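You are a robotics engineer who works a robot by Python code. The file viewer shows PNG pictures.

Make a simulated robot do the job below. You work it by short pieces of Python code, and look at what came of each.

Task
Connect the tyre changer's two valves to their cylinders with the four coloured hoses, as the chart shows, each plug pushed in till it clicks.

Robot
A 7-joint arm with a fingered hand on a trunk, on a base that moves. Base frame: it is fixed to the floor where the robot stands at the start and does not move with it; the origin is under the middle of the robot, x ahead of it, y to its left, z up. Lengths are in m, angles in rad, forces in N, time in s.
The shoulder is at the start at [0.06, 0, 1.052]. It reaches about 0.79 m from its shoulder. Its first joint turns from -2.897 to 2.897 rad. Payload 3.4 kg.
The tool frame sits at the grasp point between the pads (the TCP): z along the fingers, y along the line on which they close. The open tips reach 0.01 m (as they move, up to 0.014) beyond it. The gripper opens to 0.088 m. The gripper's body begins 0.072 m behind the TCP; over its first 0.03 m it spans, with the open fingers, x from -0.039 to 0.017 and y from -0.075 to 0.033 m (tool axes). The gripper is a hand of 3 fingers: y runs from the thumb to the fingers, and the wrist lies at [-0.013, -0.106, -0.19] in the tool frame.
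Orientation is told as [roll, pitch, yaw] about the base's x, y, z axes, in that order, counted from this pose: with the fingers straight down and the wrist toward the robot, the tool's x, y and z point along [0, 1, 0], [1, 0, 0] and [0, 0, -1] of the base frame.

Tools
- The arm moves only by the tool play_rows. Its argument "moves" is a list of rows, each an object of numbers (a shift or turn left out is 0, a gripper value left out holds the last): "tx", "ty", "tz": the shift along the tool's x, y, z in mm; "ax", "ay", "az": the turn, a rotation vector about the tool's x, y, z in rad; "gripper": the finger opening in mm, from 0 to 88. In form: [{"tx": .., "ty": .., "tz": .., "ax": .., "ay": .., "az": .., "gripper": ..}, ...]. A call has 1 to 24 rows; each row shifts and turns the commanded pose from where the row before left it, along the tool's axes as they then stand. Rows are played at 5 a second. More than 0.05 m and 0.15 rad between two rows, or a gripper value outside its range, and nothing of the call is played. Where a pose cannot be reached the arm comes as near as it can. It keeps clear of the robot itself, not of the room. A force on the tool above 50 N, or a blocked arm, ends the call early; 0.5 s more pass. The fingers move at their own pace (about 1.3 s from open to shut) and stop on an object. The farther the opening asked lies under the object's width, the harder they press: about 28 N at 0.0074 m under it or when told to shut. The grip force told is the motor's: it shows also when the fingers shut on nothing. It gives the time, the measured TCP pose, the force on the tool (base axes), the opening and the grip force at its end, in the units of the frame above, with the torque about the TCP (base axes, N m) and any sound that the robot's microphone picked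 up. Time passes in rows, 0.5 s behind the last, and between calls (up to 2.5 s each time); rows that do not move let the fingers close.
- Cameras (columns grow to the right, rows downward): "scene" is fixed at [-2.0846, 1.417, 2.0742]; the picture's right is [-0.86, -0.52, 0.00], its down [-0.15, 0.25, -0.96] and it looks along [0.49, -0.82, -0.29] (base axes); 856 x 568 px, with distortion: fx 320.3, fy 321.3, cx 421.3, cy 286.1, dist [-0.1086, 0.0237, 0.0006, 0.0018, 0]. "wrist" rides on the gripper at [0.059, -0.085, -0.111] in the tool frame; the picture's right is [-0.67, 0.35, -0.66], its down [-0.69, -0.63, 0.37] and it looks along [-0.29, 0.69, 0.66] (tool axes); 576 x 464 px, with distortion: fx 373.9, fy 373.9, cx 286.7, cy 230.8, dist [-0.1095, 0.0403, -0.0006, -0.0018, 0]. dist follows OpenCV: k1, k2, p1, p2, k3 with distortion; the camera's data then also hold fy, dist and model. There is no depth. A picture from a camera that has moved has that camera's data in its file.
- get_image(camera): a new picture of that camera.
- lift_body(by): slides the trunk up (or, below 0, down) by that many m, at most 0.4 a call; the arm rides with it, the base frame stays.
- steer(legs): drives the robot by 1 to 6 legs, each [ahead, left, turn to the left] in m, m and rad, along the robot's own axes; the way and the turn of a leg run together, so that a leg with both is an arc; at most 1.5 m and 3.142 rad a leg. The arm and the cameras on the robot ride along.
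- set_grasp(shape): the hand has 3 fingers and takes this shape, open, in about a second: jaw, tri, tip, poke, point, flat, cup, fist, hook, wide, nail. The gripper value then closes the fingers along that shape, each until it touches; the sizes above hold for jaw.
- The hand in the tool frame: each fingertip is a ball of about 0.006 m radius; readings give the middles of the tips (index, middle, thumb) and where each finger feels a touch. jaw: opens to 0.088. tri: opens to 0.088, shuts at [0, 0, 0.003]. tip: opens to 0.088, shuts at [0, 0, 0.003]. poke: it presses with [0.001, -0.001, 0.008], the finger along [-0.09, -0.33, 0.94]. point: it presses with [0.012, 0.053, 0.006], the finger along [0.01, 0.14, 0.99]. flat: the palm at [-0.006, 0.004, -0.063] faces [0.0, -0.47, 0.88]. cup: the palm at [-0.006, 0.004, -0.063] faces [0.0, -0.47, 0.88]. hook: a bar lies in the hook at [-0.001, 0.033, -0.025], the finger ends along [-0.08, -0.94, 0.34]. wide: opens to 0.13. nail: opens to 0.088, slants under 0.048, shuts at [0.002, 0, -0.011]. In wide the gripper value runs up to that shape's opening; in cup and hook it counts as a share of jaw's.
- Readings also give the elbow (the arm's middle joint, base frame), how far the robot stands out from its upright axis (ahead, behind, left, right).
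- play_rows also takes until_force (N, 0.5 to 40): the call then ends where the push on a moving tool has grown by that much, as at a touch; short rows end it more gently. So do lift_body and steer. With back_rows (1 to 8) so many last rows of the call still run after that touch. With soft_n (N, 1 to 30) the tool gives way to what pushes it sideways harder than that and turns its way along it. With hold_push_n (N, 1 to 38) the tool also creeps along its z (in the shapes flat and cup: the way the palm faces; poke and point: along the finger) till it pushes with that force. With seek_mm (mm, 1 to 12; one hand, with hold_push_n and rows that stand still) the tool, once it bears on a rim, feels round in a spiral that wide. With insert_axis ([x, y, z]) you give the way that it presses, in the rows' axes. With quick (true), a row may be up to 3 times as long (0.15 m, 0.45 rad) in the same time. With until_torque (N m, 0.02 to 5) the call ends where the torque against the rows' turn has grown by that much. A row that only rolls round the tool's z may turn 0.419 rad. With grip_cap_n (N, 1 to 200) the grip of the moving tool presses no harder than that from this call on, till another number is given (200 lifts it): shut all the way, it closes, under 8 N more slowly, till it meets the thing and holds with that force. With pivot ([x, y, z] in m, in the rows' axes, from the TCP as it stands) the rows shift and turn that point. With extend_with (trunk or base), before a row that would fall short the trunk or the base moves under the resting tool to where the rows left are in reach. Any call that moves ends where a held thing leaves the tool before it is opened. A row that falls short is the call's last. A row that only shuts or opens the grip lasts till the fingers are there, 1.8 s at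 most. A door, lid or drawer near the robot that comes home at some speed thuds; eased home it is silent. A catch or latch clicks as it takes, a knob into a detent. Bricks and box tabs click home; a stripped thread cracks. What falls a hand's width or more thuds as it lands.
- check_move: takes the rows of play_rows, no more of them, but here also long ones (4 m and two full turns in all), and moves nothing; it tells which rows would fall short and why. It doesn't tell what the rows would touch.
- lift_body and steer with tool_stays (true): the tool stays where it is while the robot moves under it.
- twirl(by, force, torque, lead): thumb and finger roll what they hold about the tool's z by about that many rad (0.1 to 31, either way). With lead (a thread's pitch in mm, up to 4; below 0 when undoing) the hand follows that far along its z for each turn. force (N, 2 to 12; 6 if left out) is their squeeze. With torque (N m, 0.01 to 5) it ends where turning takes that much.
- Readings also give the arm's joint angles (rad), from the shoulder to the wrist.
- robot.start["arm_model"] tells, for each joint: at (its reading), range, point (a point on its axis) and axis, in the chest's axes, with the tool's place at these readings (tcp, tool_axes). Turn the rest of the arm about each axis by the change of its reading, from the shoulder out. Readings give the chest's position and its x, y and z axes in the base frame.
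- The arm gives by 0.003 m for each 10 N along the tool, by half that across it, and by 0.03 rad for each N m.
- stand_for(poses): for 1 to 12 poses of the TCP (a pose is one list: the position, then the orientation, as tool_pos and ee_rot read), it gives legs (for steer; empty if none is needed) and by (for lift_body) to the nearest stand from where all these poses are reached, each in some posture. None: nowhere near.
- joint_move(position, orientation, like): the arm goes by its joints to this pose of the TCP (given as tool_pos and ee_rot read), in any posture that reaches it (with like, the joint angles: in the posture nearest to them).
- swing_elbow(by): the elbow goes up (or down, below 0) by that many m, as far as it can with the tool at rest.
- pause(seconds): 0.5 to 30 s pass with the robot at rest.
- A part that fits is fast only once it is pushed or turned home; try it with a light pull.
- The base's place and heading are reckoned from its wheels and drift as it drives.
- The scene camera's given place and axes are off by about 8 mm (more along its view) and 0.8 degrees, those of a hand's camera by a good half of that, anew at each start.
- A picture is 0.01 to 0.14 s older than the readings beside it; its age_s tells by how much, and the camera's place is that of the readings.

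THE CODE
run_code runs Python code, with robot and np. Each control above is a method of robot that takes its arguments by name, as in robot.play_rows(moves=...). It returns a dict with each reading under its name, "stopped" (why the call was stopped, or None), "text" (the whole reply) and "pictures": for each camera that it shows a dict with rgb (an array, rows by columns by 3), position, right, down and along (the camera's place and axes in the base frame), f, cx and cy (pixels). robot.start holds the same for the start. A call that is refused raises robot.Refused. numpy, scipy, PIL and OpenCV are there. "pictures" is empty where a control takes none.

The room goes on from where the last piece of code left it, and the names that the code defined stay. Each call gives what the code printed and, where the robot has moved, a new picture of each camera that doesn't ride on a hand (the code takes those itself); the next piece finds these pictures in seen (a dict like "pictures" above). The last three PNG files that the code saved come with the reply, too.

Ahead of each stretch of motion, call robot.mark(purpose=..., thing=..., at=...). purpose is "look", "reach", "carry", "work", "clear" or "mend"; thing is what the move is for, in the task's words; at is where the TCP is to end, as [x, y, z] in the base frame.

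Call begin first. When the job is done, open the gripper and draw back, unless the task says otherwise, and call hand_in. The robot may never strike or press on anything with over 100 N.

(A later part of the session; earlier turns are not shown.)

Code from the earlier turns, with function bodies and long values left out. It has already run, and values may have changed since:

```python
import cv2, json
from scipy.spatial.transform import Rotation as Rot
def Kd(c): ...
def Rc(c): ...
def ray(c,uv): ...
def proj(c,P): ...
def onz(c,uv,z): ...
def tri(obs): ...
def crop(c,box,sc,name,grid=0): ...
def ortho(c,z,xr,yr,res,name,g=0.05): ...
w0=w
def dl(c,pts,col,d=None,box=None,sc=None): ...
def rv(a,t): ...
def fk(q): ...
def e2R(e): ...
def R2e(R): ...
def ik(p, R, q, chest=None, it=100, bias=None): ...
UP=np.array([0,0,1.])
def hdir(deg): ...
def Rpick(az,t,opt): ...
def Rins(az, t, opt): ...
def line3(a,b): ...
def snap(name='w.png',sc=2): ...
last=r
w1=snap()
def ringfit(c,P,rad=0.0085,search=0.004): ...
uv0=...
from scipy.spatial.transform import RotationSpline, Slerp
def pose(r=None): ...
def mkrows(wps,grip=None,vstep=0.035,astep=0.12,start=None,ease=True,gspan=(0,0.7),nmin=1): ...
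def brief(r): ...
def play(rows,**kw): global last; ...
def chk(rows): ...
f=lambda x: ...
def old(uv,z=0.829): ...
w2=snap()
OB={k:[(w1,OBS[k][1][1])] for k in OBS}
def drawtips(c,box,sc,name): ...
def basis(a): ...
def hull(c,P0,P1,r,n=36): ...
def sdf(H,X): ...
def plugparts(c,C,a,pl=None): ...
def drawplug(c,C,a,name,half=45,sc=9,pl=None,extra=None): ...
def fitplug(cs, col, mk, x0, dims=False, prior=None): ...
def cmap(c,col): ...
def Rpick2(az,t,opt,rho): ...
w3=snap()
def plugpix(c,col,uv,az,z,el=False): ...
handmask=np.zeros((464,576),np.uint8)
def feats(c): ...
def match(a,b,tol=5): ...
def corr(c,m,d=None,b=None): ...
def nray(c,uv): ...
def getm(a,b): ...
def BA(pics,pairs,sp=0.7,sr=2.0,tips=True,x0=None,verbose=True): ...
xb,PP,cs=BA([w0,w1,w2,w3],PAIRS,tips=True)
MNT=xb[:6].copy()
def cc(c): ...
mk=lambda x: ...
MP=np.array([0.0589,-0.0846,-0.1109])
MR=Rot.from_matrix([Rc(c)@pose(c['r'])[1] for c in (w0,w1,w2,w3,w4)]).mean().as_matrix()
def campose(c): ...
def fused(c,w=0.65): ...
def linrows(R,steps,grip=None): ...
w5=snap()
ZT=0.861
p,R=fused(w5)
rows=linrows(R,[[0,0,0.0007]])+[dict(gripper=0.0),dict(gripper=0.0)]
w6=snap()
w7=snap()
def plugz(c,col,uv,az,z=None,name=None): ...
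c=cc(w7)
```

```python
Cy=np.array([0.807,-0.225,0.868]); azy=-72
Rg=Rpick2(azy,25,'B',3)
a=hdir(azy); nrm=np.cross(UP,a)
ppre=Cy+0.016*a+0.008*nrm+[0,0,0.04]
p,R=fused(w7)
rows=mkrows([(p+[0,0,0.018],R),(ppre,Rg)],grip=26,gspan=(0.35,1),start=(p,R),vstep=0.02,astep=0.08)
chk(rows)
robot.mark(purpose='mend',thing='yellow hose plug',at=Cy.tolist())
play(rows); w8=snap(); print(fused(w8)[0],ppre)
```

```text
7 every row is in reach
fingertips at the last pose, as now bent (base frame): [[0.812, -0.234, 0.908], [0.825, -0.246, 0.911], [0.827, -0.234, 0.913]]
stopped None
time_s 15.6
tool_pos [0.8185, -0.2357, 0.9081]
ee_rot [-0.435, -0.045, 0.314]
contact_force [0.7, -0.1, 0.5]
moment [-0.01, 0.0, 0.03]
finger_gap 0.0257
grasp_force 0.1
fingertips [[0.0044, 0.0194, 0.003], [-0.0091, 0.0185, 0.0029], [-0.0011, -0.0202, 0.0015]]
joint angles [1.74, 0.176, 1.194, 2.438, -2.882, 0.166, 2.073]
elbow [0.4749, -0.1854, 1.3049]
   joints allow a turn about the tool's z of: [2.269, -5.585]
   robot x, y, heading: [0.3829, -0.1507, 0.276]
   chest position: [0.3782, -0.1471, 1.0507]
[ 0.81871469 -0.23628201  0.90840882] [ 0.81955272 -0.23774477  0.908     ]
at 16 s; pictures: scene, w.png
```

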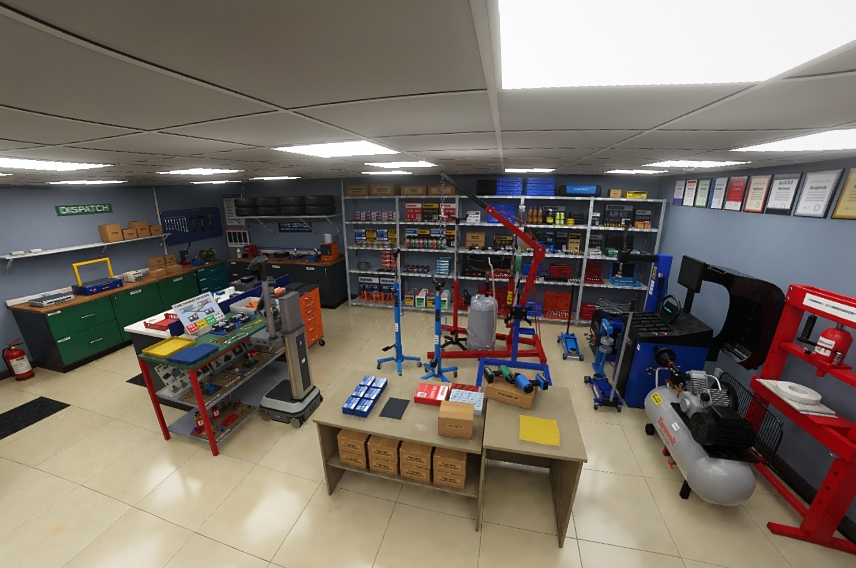

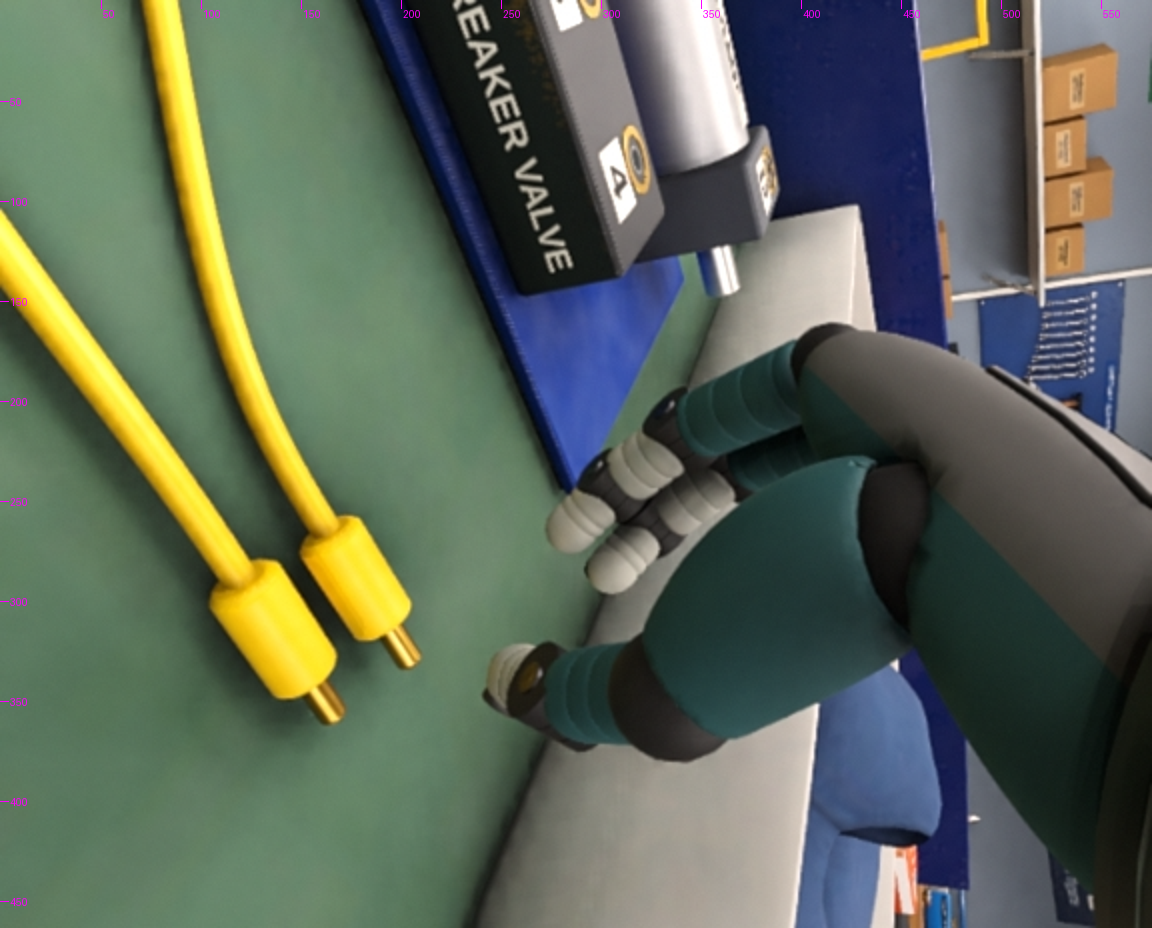

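```python
def occplug(c,C,a,grow=2):
    X=np.stack(np.meshgrid(np.arange(576),np.arange(464)),-1).reshape(-1,2).astype(float)
    hb,hp=plugparts(c,C,a); hh=hull(c,C,C-a*0.04,0.004)
    return (np.minimum(np.minimum(sdf(hb,X),sdf(hp,X)),sdf(hh,X))<grow).reshape(464,576)
c=cc(w8)
Cn,azn,e=plugz(c,'yellow',(136,314),-78); 
c['occ']=occplug(c,Cn,hdir(azn)); Cf,azf,e=plugz(c,'yellow',(177,289),-72,name='a.png'); print(Cf,azf,e,plugpix(c,'yellow',(177,289),-72,0.868))
c['occ']=occplug(c,Cf,hdir(azf)); Cn,azn,e=plugz(c,'yellow',(136,314),-78,name='b.png'); print(Cn,azn,e,plugpix(c,'yellow',(136,314),-78,0.868))
a=hdir(azf); nrm=np.cross(UP,a); print((Cn-Cf)@a,(Cn-Cf)@nrm)
b=ringfit(w8,onz(w8,(317.5,78.5),0.905),search=0.003); print(b, proj(cc(w8),PP['p4'])); OB['p4'].append((w8,b[0]))
```

```text
[ 0.80726785 -0.22513078  0.868     ] -73.46176026641697 0.2757258776166881 (array([ 0.80125341, -0.22099599,  0.87408256]), array([ 0.28263668, -0.95922704,  0.        ]), np.float64(-73.58236703409426), np.float64(0.11501022315404291))
[ 0.78357572 -0.22216479  0.868     ] -76.3898634712381 0.2138918608331732 (array([ 0.78098009, -0.22015212,  0.87149557]), array([ 0.23175014, -0.97277534,  0.        ]), np.float64(-76.59986812031487), np.float64(0.13698159851288697))
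-0.009587377623994723 -0.02186770396320715
(array([317.84134626,  79.44142336]), np.float64(8.508426834239927), np.float64(8.714913456253587)) [318.55375839  78.82926347]
at 16 s; pictures: a.png, b.png
```

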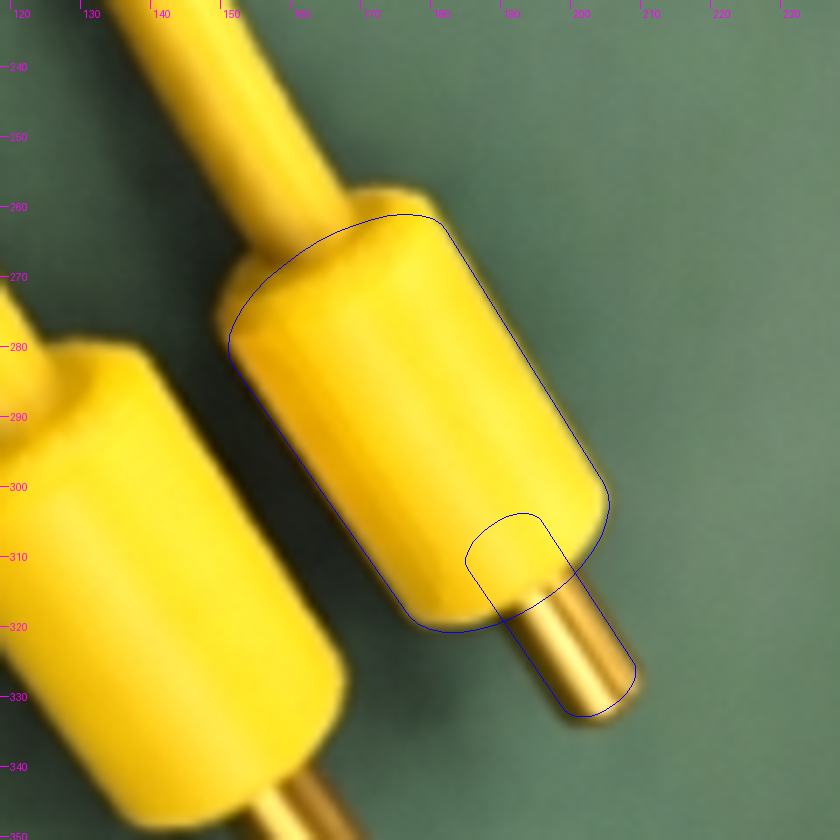

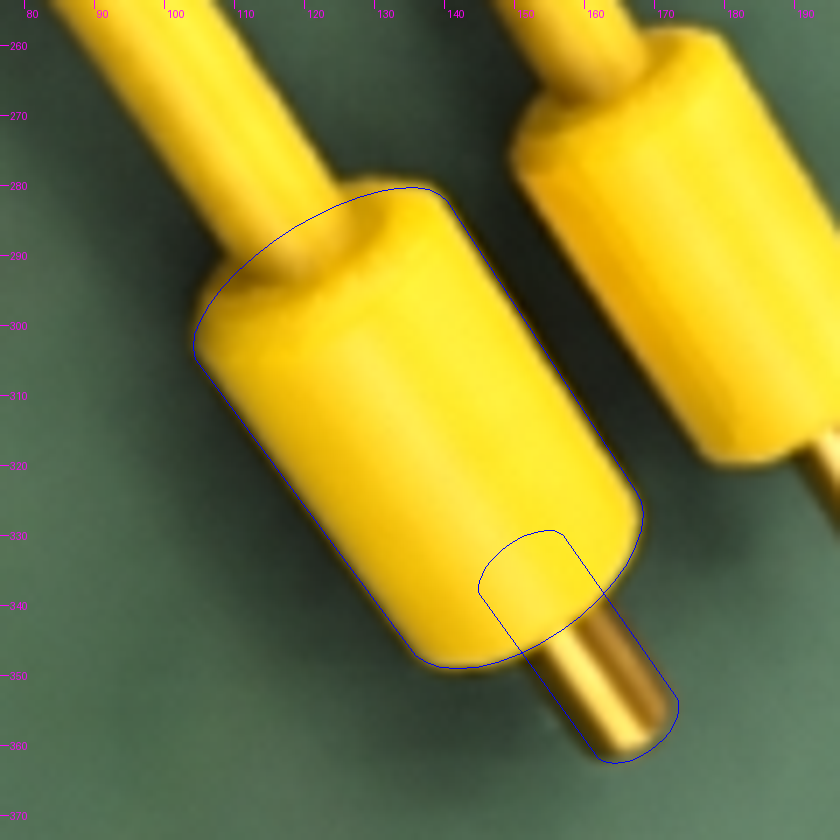

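```python
PL=dict(rb=0.0072,lb=0.023,rp=0.0027,lp=0.0135)
Cy=np.array([0.8064,-0.224,0.868]); azy=-73.5; a=hdir(azy); nrm=np.cross(UP,a)
Rg=Rpick2(azy,25,'B',3)
tips=np.array([[0.005,0.013,0.003],[-0.0092,0.013,0.003],[-0.0005,-0.0135,0.002]])
print('tips along a, up',(tips@Rg.T@a).round(4),(tips@Rg.T)[:,2].round(4))
def P_(al,la,z): q=Cy+al*1e-3*a+la*1e-3*nrm; q[2]=z; return q
st=fused(w8)
rows=mkrows([(P_(13,6.7,0.885),Rg),(P_(12,6.5,0.8755),Rg),(P_(4,2.5,0.8745),Rg),(P_(-5,0,0.8745),Rg)],start=st,vstep=0.007)
chk(rows); play(rows,until_force=5); w9=snap(); print(fused(w9)[0],P_(-5,0,0.8745))
```

```text
tips along a, up [-0.0033  0.0096  0.0013] [-0.0041  0.0018 -0.0023]
10 every row is in reach
fingertips at the last pose, as now bent (base frame): [[0.824, -0.211, 0.87], [0.827, -0.223, 0.876], [0.787, -0.226, 0.871]]
stopped None
time_s 18.3
tool_pos [0.8052, -0.2196, 0.8734]
ee_rot [-0.434, -0.05, 0.29]
contact_force [0.3, 0.1, 0.0]
moment [0.0, 0.0, 0.0]
finger_gap 0.0257
grasp_force 0.0
fingertips [[0.0044, 0.0194, 0.003], [-0.0091, 0.0185, 0.0029], [-0.0011, -0.0202, 0.0015]]
joint angles [1.679, 0.38, 1.185, 2.515, -2.588, 0.403, 1.716]
elbow [0.4862, -0.2308, 1.288]
   joints allow a turn about the tool's z of: [2.094, -5.585]
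   robot x, y, heading: [0.3829, -0.1507, 0.276]
   chest position: [0.3777, -0.1482, 1.0536]
[ 0.80490388 -0.21953011  0.87351786] [ 0.80497992 -0.2192059   0.8745    ]
at 18 s; pictures: scene, w.png
```

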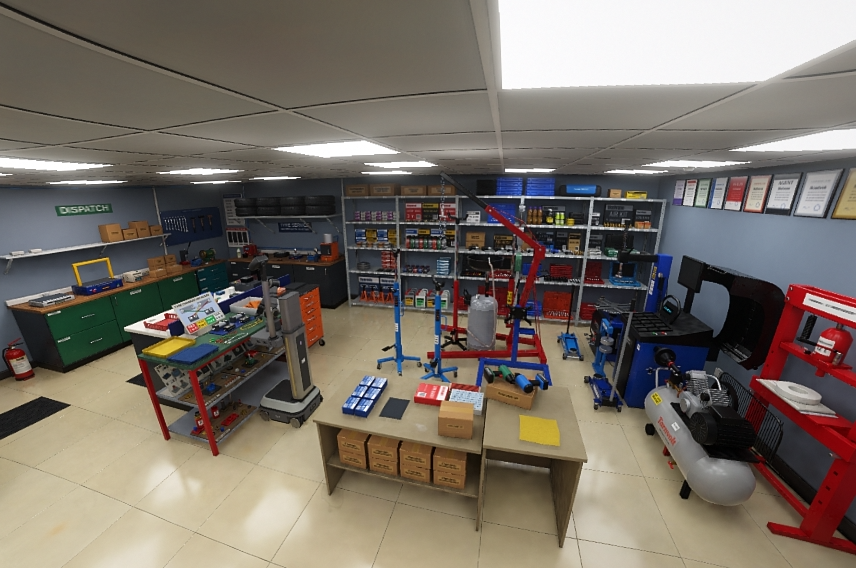

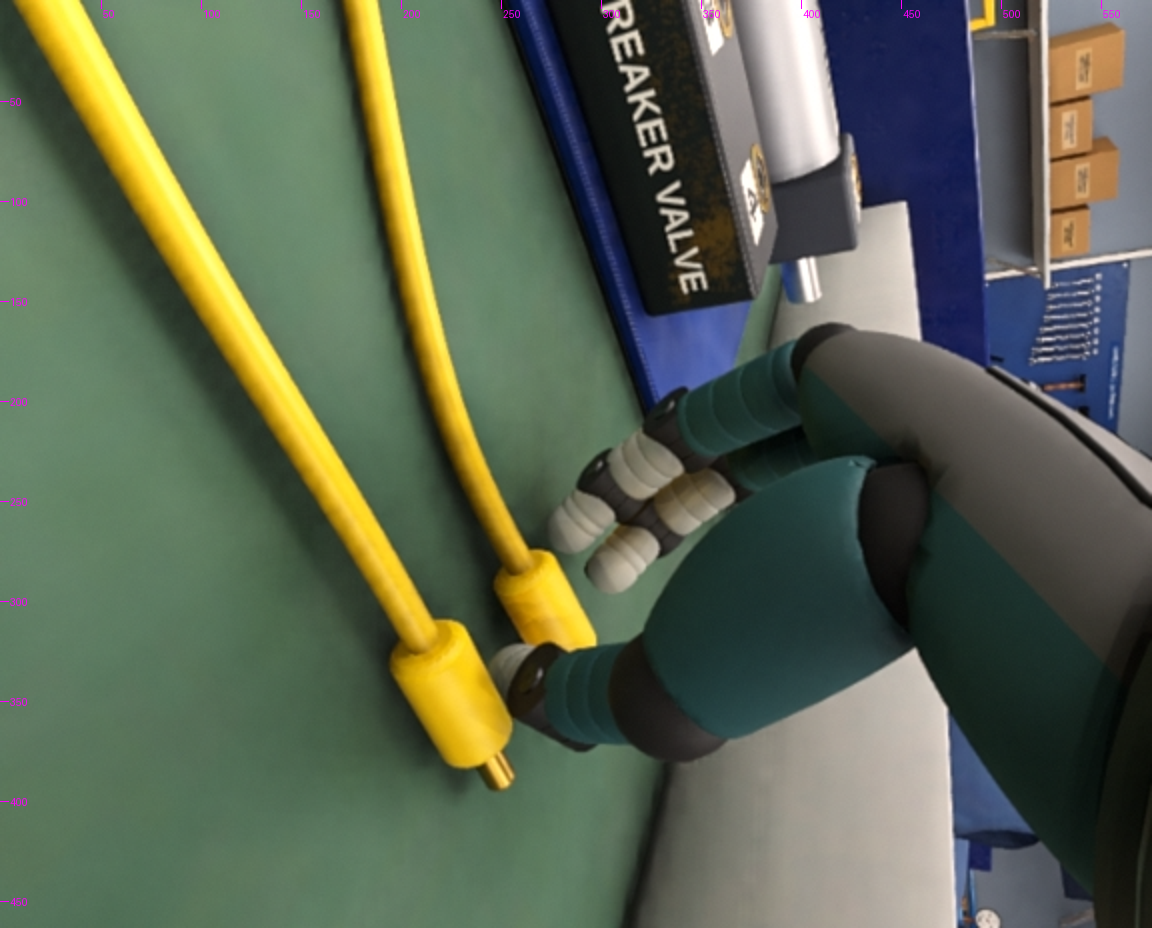

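```python
c=cc(w9)
def polyocc(pts):
    m=np.zeros((464,576),np.uint8); cv2.fillPoly(m,[np.array(pts,np.int32)],1); return m>0
c['occ']=polyocc([(238,335),(245,320),(310,318),(330,400),(238,400)])
print(plugz(c,'yellow',proj(c,Cy),-73.5,name='b.png'))
drawplug(c,Cy,a,'a.png',60,7)
```

```text
(array([ 0.80727913, -0.22211104,  0.868     ]), np.float64(-70.96639263532316), np.float64(0.1486804248460538))
at 18 s; pictures: b.png, a.png
```

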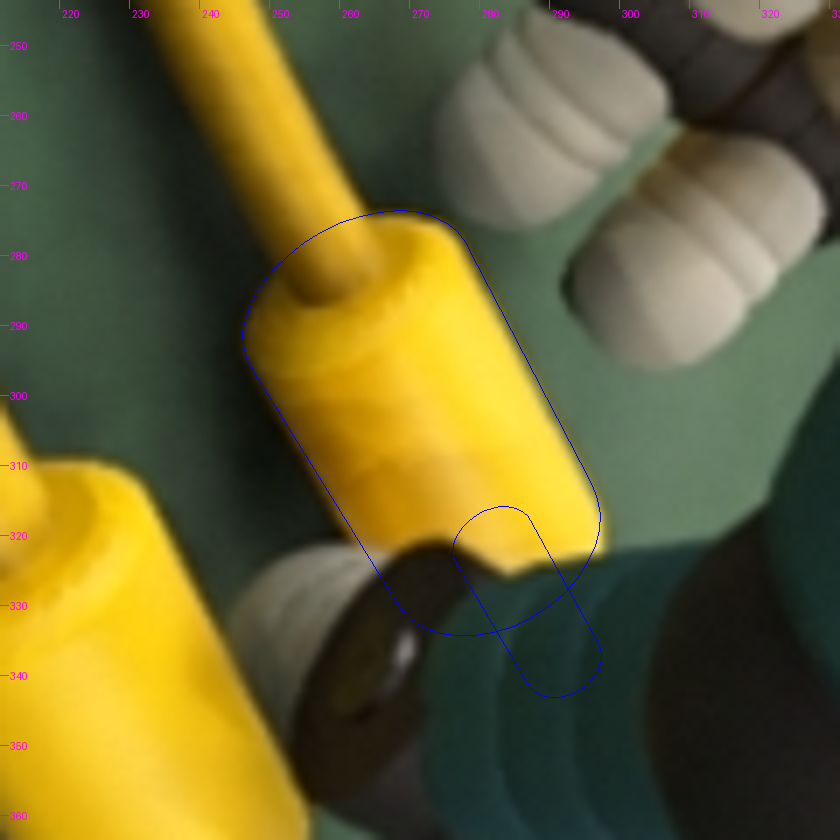

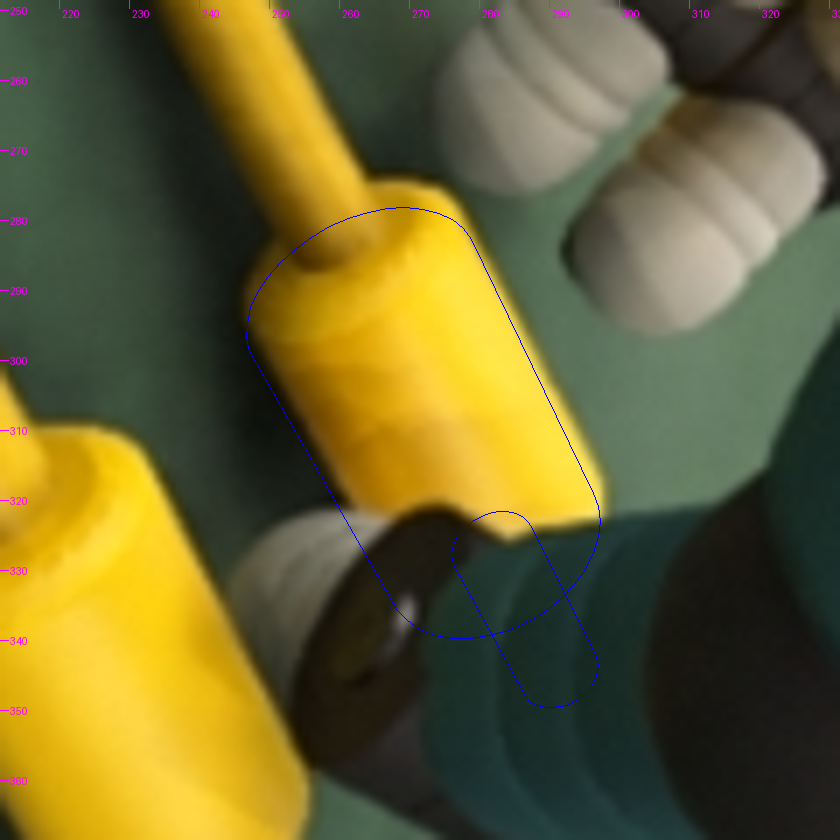

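```python
p,R=fused(w9)
rows=linrows(R,[-0.0018*a+0.001*nrm+[0,0,-0.0007],[0,0,-0.0007]])+[dict(gripper=0.0),dict(gripper=0.0)]
play(rows,grip_cap_n=8); w10=snap(); print(fused(w10)[0])
crop(w10,(210,230,350,380),7,'a.png',10)
```

```text
stopped None
time_s 20.6
tool_pos [0.8052, -0.219, 0.872]
ee_rot [-0.434, -0.05, 0.29]
contact_force [-0.3, 0.8, 0.2]
moment [-0.02, -0.01, -0.02]
finger_gap 0.0103
grasp_force 8.3
fingertips [[0.0051, 0.0115, 0.003], [-0.009, 0.009, 0.0028], [-0.0006, -0.0115, 0.0021]]
joint angles [1.667, 0.386, 1.176, 2.513, -2.583, 0.412, 1.712]
elbow [0.4858, -0.2303, 1.288]
   mean force: [-0.07, -0.2, 0.17]
   touch: [[0.0049, 0.0065, 0.003], [-0.0084, 0.0051, 0.0037], [0.0017, -0.0072, 0.0028]]
   joints allow a turn about the tool's z of: [2.094, -5.585]
   robot x, y, heading: [0.3829, -0.1507, 0.276]
   chest position: [0.3777, -0.1483, 1.0536]
[ 0.80614286 -0.21860084  0.87246985]
at 21 s; pictures: scene, w.png, a.png
```

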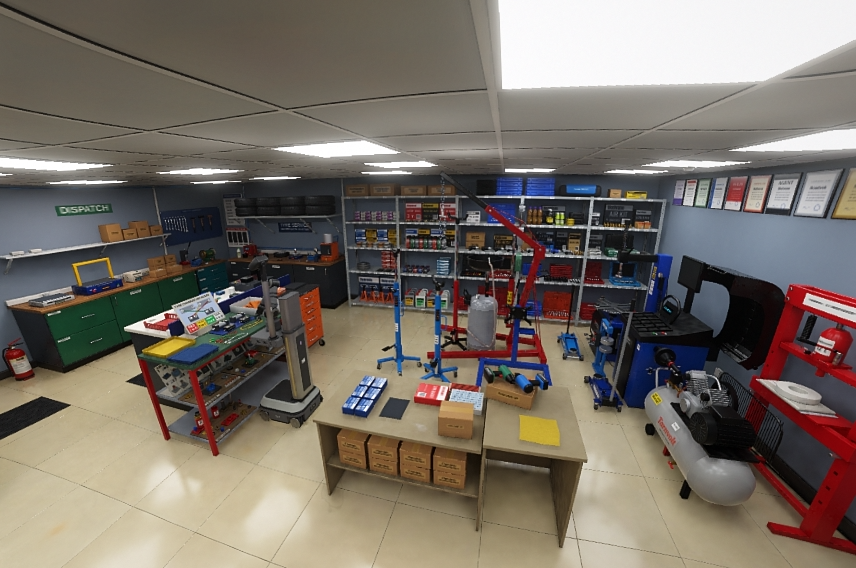

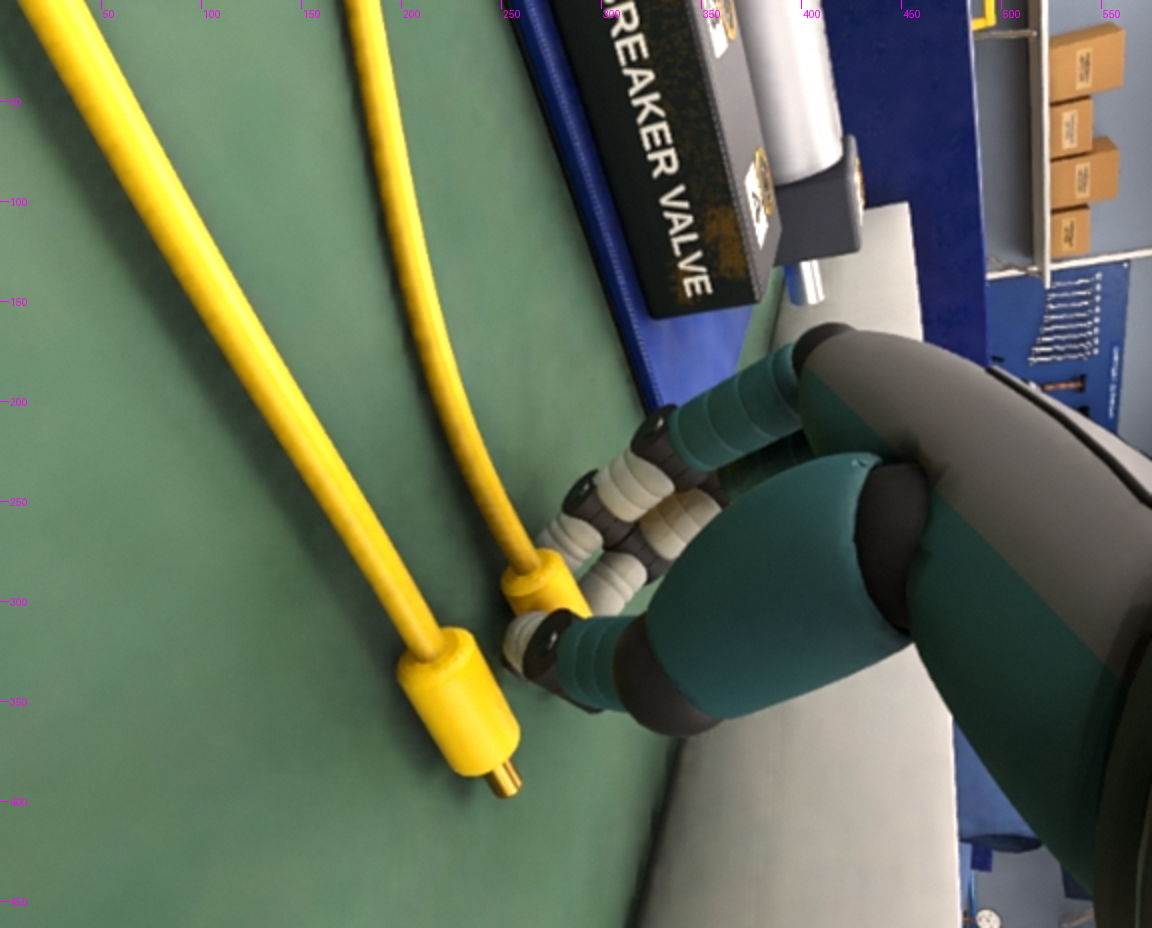

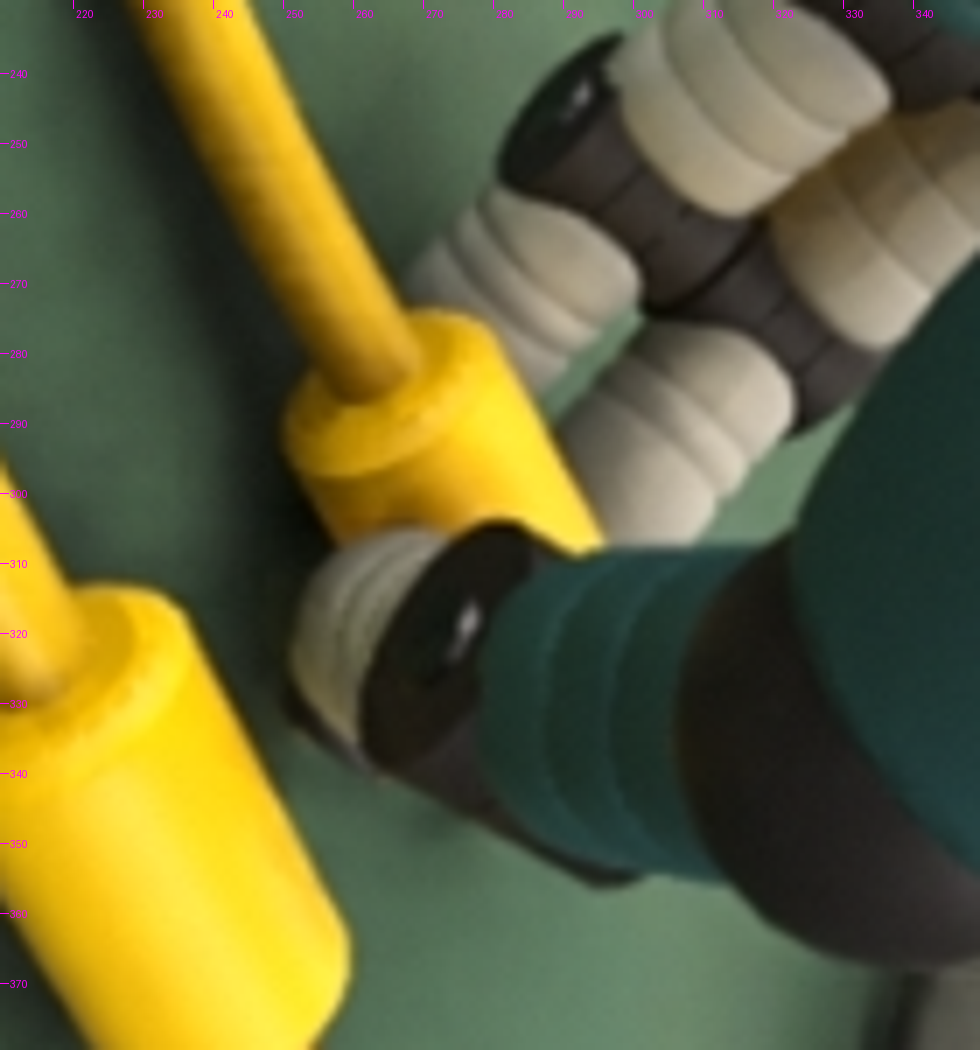

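```python
def toolcam(c):
    # the picture's camera, in the tool frame
    o=dict(c); o.update(position=MP.copy(),right=MR[0],down=MR[1],along=MR[2]); return corr(o,MNT)
def inhand(c,col,C0,a0,occ=None,sa=3.0,sy=1.0,name='a.png',sp=3.0):
    t=toolcam(c)
    if occ is not None: t['occ']=occ
    a0=a0/np.linalg.norm(a0); e2=np.array([0,1.,0]); e2=e2-a0*(e2@a0); e2/=np.linalg.norm(e2); e3=np.cross(a0,e2)
    def mk(x):
        a=a0+np.radians(x[3])*e2+np.radians(x[4])*e3
        return [(C0+(x[0]*a0+x[1]*e2+x[2]*e3)*1e-3,a/np.linalg.norm(a))]
    x,e=fitplug([t],col,mk,np.zeros(5),prior=lambda x:np.r_[x[0]/sp,x[1]/sy,x[2]/sp,x[3]/sa,x[4]/sa]*0.6)
    C,a=mk(x)[0]
    if name: drawplug(t,C,a,name,60,7)
    print('inhand',x.round(2),round(e,3),'C',C.round(4),'a',a.round(3),'tip',(C+a*(PL['lb']/2+PL['lp'])).round(4))
    return C,a
p,R=fused(w10)
C0=R.T@(np.array([0.8073,-0.2225,0.868])-p); a0=R.T@hdir(-73); print(C0,a0); C0[1]=-0.0005
occB=polyocc([(246,325),(254,306),(270,302),(284,302),(292,306),(330,305),(330,380),(246,380)])
Ch,ah=inhand(w10,'yellow',C0,a0,occB)
def Rfor(ah,az):
    # tool orientation with the plug straight down and the hand on the side az
    n=-np.array([0,0,1.]); n=n-ah*(n@ah); n/=np.linalg.norm(n)
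    A=np.c_[ah,n,np.cross(ah,n)]; B=np.c_[-UP,hdir(az),np.cross(-UP,hdir(az))]; return B@A.T
def ikpath(path,r=None,show=True):
    r=r or last; q=np.array(r['joint angles']); cp=np.array(r['chest position']); CR=np.array(r['chest axes']).T
    for p,R in path:
        q,e,er,P=ik(CR.T@(p-cp),CR.T@R,q,it=30)
        if show: print(q.round(2),round(e,3),round(er,2),'elbow',(CR@P[3]+cp).round(2),'wrist',(CR@P[5]+cp).round(2))
    return q
for az in (-110,-135,-160):
    Ri=Rfor(ah,az+16); tip=Ch+ah*0.025
    pe=PP['p2']+[0,0,0.03]-Ri@tip
    Rm=Slerp([0,1],Rot.from_matrix([R,Ri]))([0.1,0.6]).as_matrix()
    rows=mkrows([(p+[0,0.005,0.03],Rm[0]),(np.array([0.835,-0.09,0.985]),Rm[1]),(pe,Ri)],start=(p,R)); print(az); chk(rows); ikpath(mkrows.path[1::2])
```

```text
[-0.00180899 -0.00023485  0.00576146] [-0.90680106  0.00732154  0.42149524]
inhand [-3.06  0.13  2.55  1.1   1.73] 0.149 C [-0.0001 -0.0004  0.0022] a [-0.919  0.026  0.394] tip [-0.0231  0.0003  0.012 ]
-110
16 every row is in reach
fingertips at the last pose, as now bent (base frame): [[0.891, 0.047, 0.965], [0.888, 0.041, 0.952], [0.868, 0.046, 0.961]]
[ 2.    0.52  1.5   2.48 -2.11  0.32  1.23] 0.0 0.0 elbow [ 0.45 -0.27  1.28] wrist [ 0.68 -0.2   1.08]
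[ 2.3   0.13  1.72  2.41 -1.99 -0.2   1.48] 0.0 0.0 elbow [ 0.45 -0.17  1.31] wrist [ 0.69 -0.22  1.11]
[ 2.39  0.17  1.84  2.34 -2.26 -0.34  1.95] 0.0 0.0 elbow [ 0.45 -0.18  1.31] wrist [ 0.7  -0.22  1.14]
[ 2.26  0.15  1.75  2.29 -2.12 -0.46  2.04] 0.0 0.0 elbow [ 0.45 -0.18  1.31] wrist [ 0.71 -0.21  1.14]
[ 1.58  0.09  1.09  2.27 -1.81 -0.59  1.98] 0.0 0.0 elbow [ 0.48 -0.16  1.31] wrist [ 0.73 -0.2   1.13]
[ 1.39  0.26  0.99  2.26 -1.62 -0.54  1.92] 0.0 0.0 elbow [ 0.5  -0.19  1.3 ] wrist [ 0.74 -0.18  1.1 ]
[ 1.28  0.51  1.    2.23 -1.33 -0.49  1.69] 0.0 0.0 elbow [ 0.54 -0.24  1.27] wrist [ 0.75 -0.15  1.06]
[ 1.17  0.69  0.98  2.19 -1.1  -0.5   1.48] 0.0 0.0 elbow [ 0.57 -0.25  1.24] wrist [ 0.76 -0.13  1.03]
-135
17 every row is in reach
fingertips at the last pose, as now bent (base frame): [[0.89, 0.041, 0.965], [0.886, 0.038, 0.952], [0.87, 0.05, 0.962]]
[ 2.    0.61  1.51  2.5  -2.18  0.42  1.27] 0.0 0.0 elbow [ 0.45 -0.29  1.27] wrist [ 0.68 -0.2   1.07]
[ 2.16  0.67  1.68  2.48 -1.83  0.34  1.1 ] 0.0 0.0 elbow [ 0.42 -0.29  1.26] wrist [ 0.68 -0.21  1.1 ]
[ 2.16  0.81  1.78  2.46 -1.63  0.41  1.07] 0.0 0.0 elbow [ 0.41 -0.32  1.24] wrist [ 0.68 -0.2   1.12]
[ 2.08  0.93  1.81  2.45 -1.67  0.48  1.3 ] 0.0 0.0 elbow [ 0.42 -0.34  1.22] wrist [ 0.68 -0.19  1.13]
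[ 1.96  1.06  1.79  2.46 -1.87  0.55  1.65] 0.0 0.0 elbow [ 0.44 -0.36  1.19] wrist [ 0.68 -0.17  1.12]
[ 1.79  1.33  1.73  2.48 -2.16  0.73  1.95] 0.0 0.0 elbow [ 0.48 -0.38  1.12] wrist [ 0.69 -0.14  1.1 ]
[ 1.62  1.57  1.64  2.47 -2.46  0.88  2.21] 0.0 0.0 elbow [ 0.53 -0.38  1.06] wrist [ 0.69 -0.11  1.07]
[ 1.45  1.74  1.54  2.43 -2.76  0.98  2.46] 0.0 0.0 elbow [ 0.57 -0.36  1.01] wrist [ 0.7  -0.07  1.04]
-160
19 would fall short: row 10, 12, 13, 15, 16 (row 10: joint 4 at its end (1 is at the shoulder); short by 0.009 m and 0.052 rad; another posture of the arm reaches the last pose; with extend_with the robot looks for a place from which the rows are in reach)
fingertips at the last pose, as now bent (base frame): [[0.888, 0.037, 0.965], [0.882, 0.035, 0.952], [0.873, 0.053, 0.961]]
[ 1.99  0.67  1.51  2.52 -2.25  0.51  1.31] 0.0 0.0 elbow [ 0.45 -0.3   1.26] wrist [ 0.67 -0.19  1.07]
[ 2.11  0.87  1.67  2.53 -2.09  0.59  1.23] 0.0 0.0 elbow [ 0.42 -0.33  1.22] wrist [ 0.67 -0.2   1.09]
[ 2.1   1.06  1.77  2.55 -2.03  0.73  1.32] 0.0 0.0 elbow [ 0.41 -0.36  1.19] wrist [ 0.66 -0.19  1.1 ]
[ 2.02  1.17  1.82  2.56 -2.07  0.85  1.55] 0.0 0.0 elbow [ 0.43 -0.37  1.16] wrist [ 0.66 -0.17  1.11]
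[ 1.9   1.22  1.83  2.57 -2.17  0.97  1.86] 0.005 0.01 elbow [ 0.46 -0.38  1.15] wrist [ 0.66 -0.14  1.12]
[ 1.75  1.28  1.77  2.57 -2.33  1.1   2.18] 0.011 0.02 elbow [ 0.5  -0.38  1.13] wrist [ 0.66 -0.11  1.1 ]
[ 1.55  1.37  1.68  2.57 -2.5   1.28  2.47] 0.003 0.01 elbow [ 0.54 -0.36  1.11] wrist [ 0.66 -0.07  1.08]
[ 1.32  1.45  1.58  2.51 -2.67  1.46  2.74] 0.0 0.0 elbow [ 0.6  -0.34  1.09] wrist [ 0.66 -0.03  1.06]
[ 1.09  1.53  1.49  2.4  -2.82  1.61  2.97] 0.0 0.0 elbow [ 0.64 -0.3   1.06] wrist [0.67 0.01 1.03]
at 21 s; pictures: scene, a.png
```

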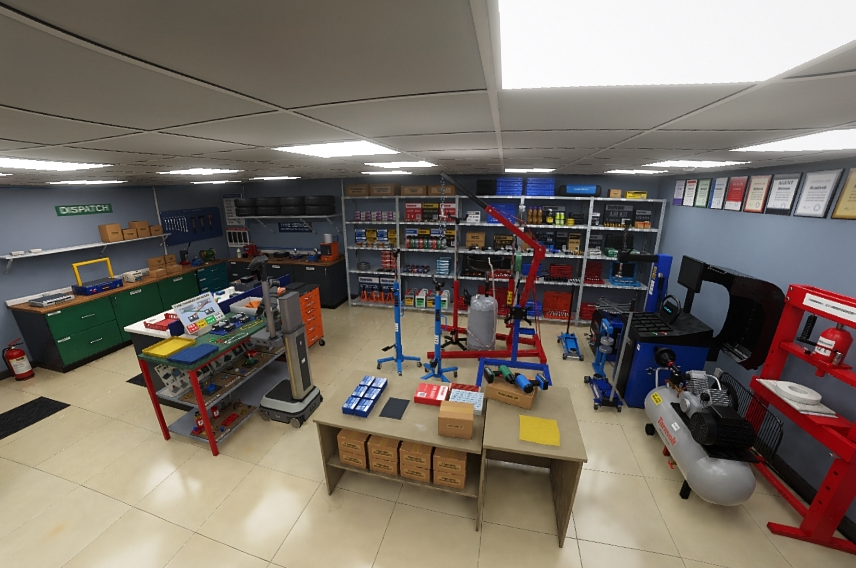

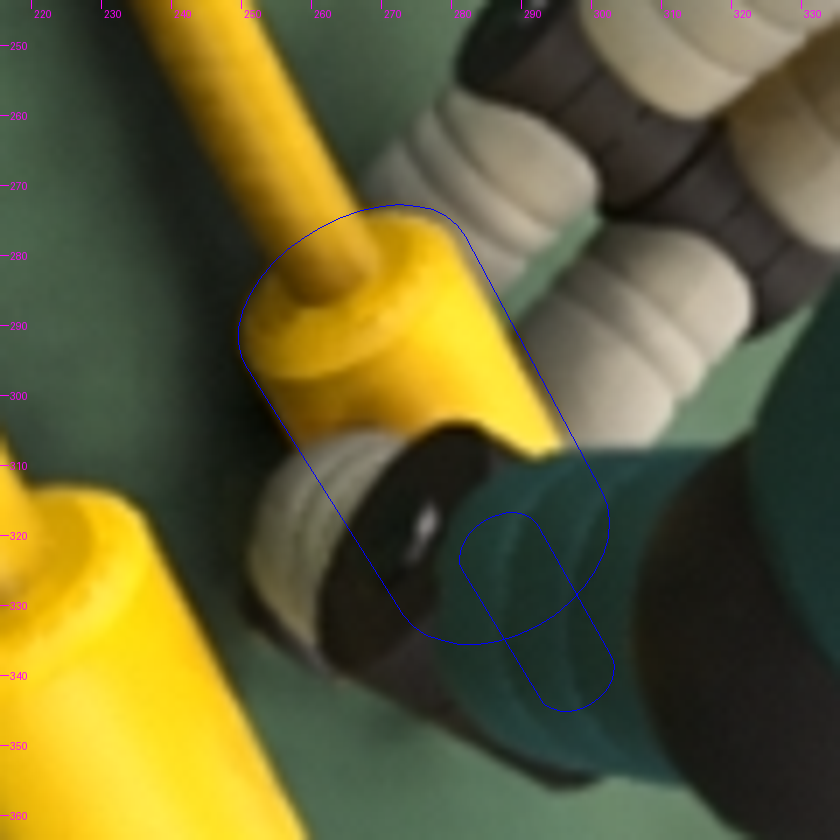

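```python
Ch=np.array([-0.0015,-0.0008,0.005]); ah=np.array([-0.907,0.0,0.421])
p,R=fused(w10)
Ri=Rfor(ah,-115+16); tip=Ch+ah*0.025
pe=PP['p2']+[0,0,0.02]-Ri@tip
Rm=Slerp([0,1],Rot.from_matrix([R,Ri]))([0.05,0.5,0.85]).as_matrix()
rows=mkrows([(p+[0,0.003,0.025],Rm[0]),(np.array([0.83,-0.13,0.975]),Rm[1]),(np.array([0.855,-0.035,1.005]),Rm[2])],start=(p,R),vstep=0.025,astep=0.11); chk(rows)
robot.mark(purpose='carry',thing='yellow hose plug to port 2',at=(pe-[0,0,0.02]).tolist())
play(rows); w11=snap()
```

```text
15 every row is in reach
fingertips at the last pose, as now bent (base frame): [[0.867, -0.03, 1.008], [0.865, -0.039, 0.997], [0.845, -0.032, 1.004]]
stopped stopped in row 9: the held thing left the tool; the commanded pose is now the measured one
time_s 22.7
tool_pos [0.8199, -0.1625, 0.9575]
ee_rot [0.123, -0.123, 0.127]
contact_force [-0.8, -0.2, -1.0]
moment [0.0, 0.01, 0.01]
finger_gap 0.0006
grasp_force 0.1
fingertips [[0.005, 0.0056, 0.0025], [-0.0089, 0.0055, 0.0039], [0.0005, -0.0069, 0.0017]]
joint angles [2.375, 0.194, 1.833, 2.358, -2.215, -0.269, 1.892]
elbow [0.4442, -0.1844, 1.3087]
   joints allow a turn about the tool's z of: [0.175, -5.585]
   robot x, y, heading: [0.3829, -0.1507, 0.276]
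   chest position: [0.3776, -0.1483, 1.0533]
   heard: thud
   stopped in row 9: the held thing left the tool; the commanded pose is now the measured one
at 23 s; pictures: scene, w.png
```

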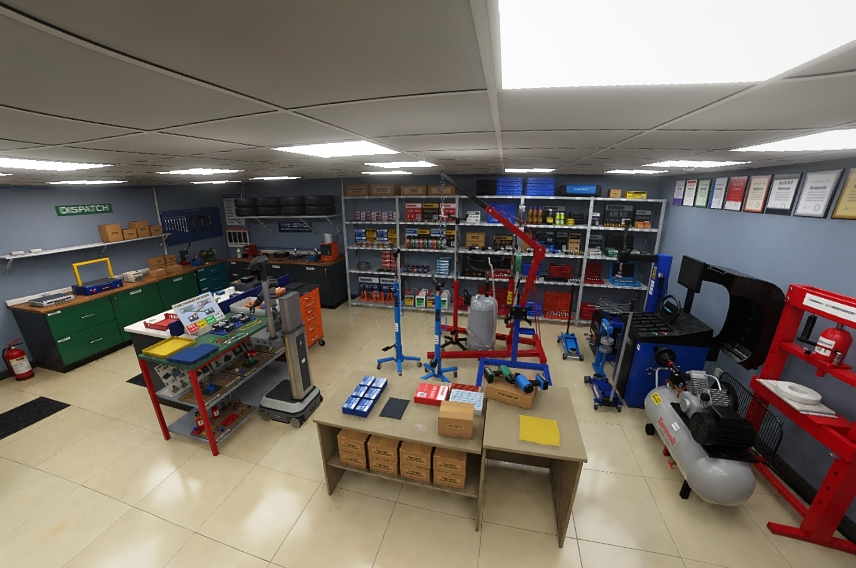

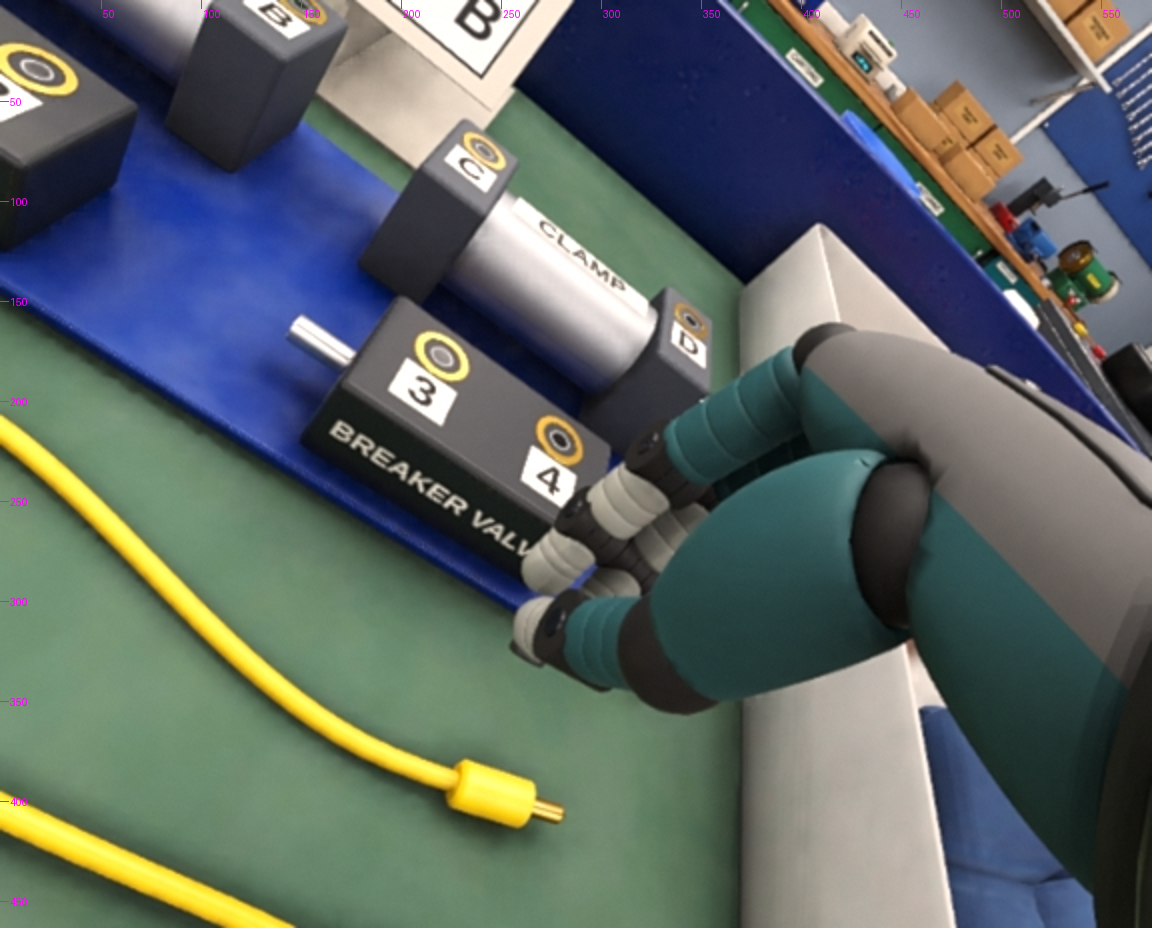

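```python
w12=snap()
def addports(c,keys=None,search=0.004,minsc=7.0,maxd=5):
    t=cc(c)
    for k in keys or uv0:
        u=proj(t,PP[k])
        if not(8<u[0]<568 and 8<u[1]<456) or handmask[int(u[1]),int(u[0])] and keys is None: continue
        b=ringfit(t,PP[k],search=search); ok=b[2]>minsc and abs(b[1]-8.6)<0.6 and np.linalg.norm(b[0]-u)<maxd
        print(k,b[0].round(1),(b[0]-u).round(1),round(b[1],2),round(b[2],1),ok)
        if ok: OB[k]=[o for o in OB[k] if o[0] is not c]+[(c,b[0])]
addports(w12,['p2','p3','p4','C','D'])
BP=[w0,w1,w2,w3,w8,w12]; PAIRS=[(w1,w2),(w2,w3),(w0,w1),(w0,w2),(w3,w8),(w2,w12),(w8,w12),(w0,w12)]
xb,PP,cs=BA(BP,PAIRS,tips=False)
xb,PP,cs=BA(BP,PAIRS,tips=True)
MNT=xb[:6].copy()
print(plugz(cc(w12),'yellow',(245,396),-45,name='a.png'),plugpix(cc(w12),'yellow',(245,396),-45,0.868))
```

```text
p2 [17.9 34.2] [0.2 2.1] 8.9 10.7 True
p3 [220.6 177.8] [0.2 1.2] 8.83 9.6 True
p4 [279.5 219.6] [0.6 1.1] 8.85 10.0 True
C [241.6  75. ] [0.1 1.1] 8.67 8.6 True
D [345.  160.1] [0.4 0.8] 8.68 7.1 True
mount [-0.5 -1.6 -3.8  1.8  6.3 -1. ] +- [1.3 1.7 2.3 2.3 2.2 2.6] base [  7.4   2.5 -13. ] err 0.18 0.26
[[ 0.   0.   0.3 -2.6  0.  -0. ]
 [-0.  -0.5 -0.1 -0.9  1.2 -1. ]
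 [-0.1 -0.3  0.2 -1.7  0.   0.2]
 [-0.5  0.3 -0.5  0.2  0.6 -0.4]
 [ 0.5  0.1  0.1  1.4 -0.3  0.3]
 [ 0.   0.5  0.   2.9 -2.1  0.7]]
p1 [0.8653 0.0925 0.9067] [ 0.8573 -0.1496  0.9067]
p2 [0.8791 0.043  0.9067] [ 0.8569 -0.201   0.9067]
p3 [ 0.9194 -0.0988  0.9066] [ 0.8565 -0.3484  0.9066]
p4 [ 0.9333 -0.1486  0.9066] [ 0.8562 -0.4001  0.9066]
A [0.9541 0.1577 0.9285] [ 0.9606 -0.1114  0.9285]
B [0.9863 0.0431 0.9287] [ 0.96   -0.2304  0.9287]
C [ 1.0108 -0.0429  0.9287] [ 0.9598 -0.3198  0.9287]
D [ 1.043  -0.1578  0.9288] [ 0.9591 -0.4392  0.9288]
yf [ 0.8347 -0.2128  0.8717] [ 0.7437 -0.4346  0.8717]
yn [ 0.7932 -0.218   0.8704] [ 0.7024 -0.4282  0.8704]
plateFR [ 0.9149 -0.2491  0.8701] [ 0.8108 -0.4916  0.8701]
mount [-1.9 -1.6 -4.4  2.   6.  -1.4] +- [0.5 0.6 1.3 2.2 2.1 2.5] base [  6.7   2.1 -13.1] err 0.18 0.26
[[ 0.   0.   0.3 -2.7 -0.1 -0. ]
 [ 0.1 -0.6 -0.1 -1.   1.1 -1. ]
 [-0.  -0.2  0.3 -1.7 -0.1  0.2]
 [-0.6  0.6 -0.3  0.3  0.4 -0.2]
 [ 0.5  0.1  0.1  1.4 -0.4  0.4]
 [ 0.   0.  -0.2  2.6 -1.8  0.5]]
p1 [0.8643 0.0934 0.9054] [ 0.8566 -0.1485  0.9054]
p2 [0.8781 0.0438 0.9055] [ 0.8562 -0.1999  0.9055]
p3 [ 0.9186 -0.0982  0.9054] [ 0.8559 -0.3475  0.9054]
p4 [ 0.9325 -0.148   0.9054] [ 0.8556 -0.3993  0.9054]
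A [0.9532 0.1588 0.9273] [ 0.96   -0.1101  0.9273]
B [0.9855 0.0441 0.9275] [ 0.9595 -0.2293  0.9275]
C [ 1.0101 -0.0421  0.9275] [ 0.9593 -0.3189  0.9275]
D [ 1.0424 -0.1572  0.9276] [ 0.9587 -0.4384  0.9276]
yf [ 0.8338 -0.2123  0.8704] [ 0.743  -0.4339  0.8704]
yn [ 0.7923 -0.2176  0.8692] [ 0.7016 -0.4275  0.8692]
plateFR [ 0.9141 -0.2487  0.8688] [ 0.8102 -0.491   0.8688]
(array([ 0.83169022, -0.20616616,  0.868     ]), np.float64(-66.22546211349373), np.float64(0.21120261845441113)) (array([ 0.82585629, -0.20186693,  0.8773434 ]), array([ 0.40312974, -0.91514284,  0.        ]), np.float64(-66.2260200086927), np.float64(0.10900222725192699))
at 23 s; pictures: w.png, a.png
```

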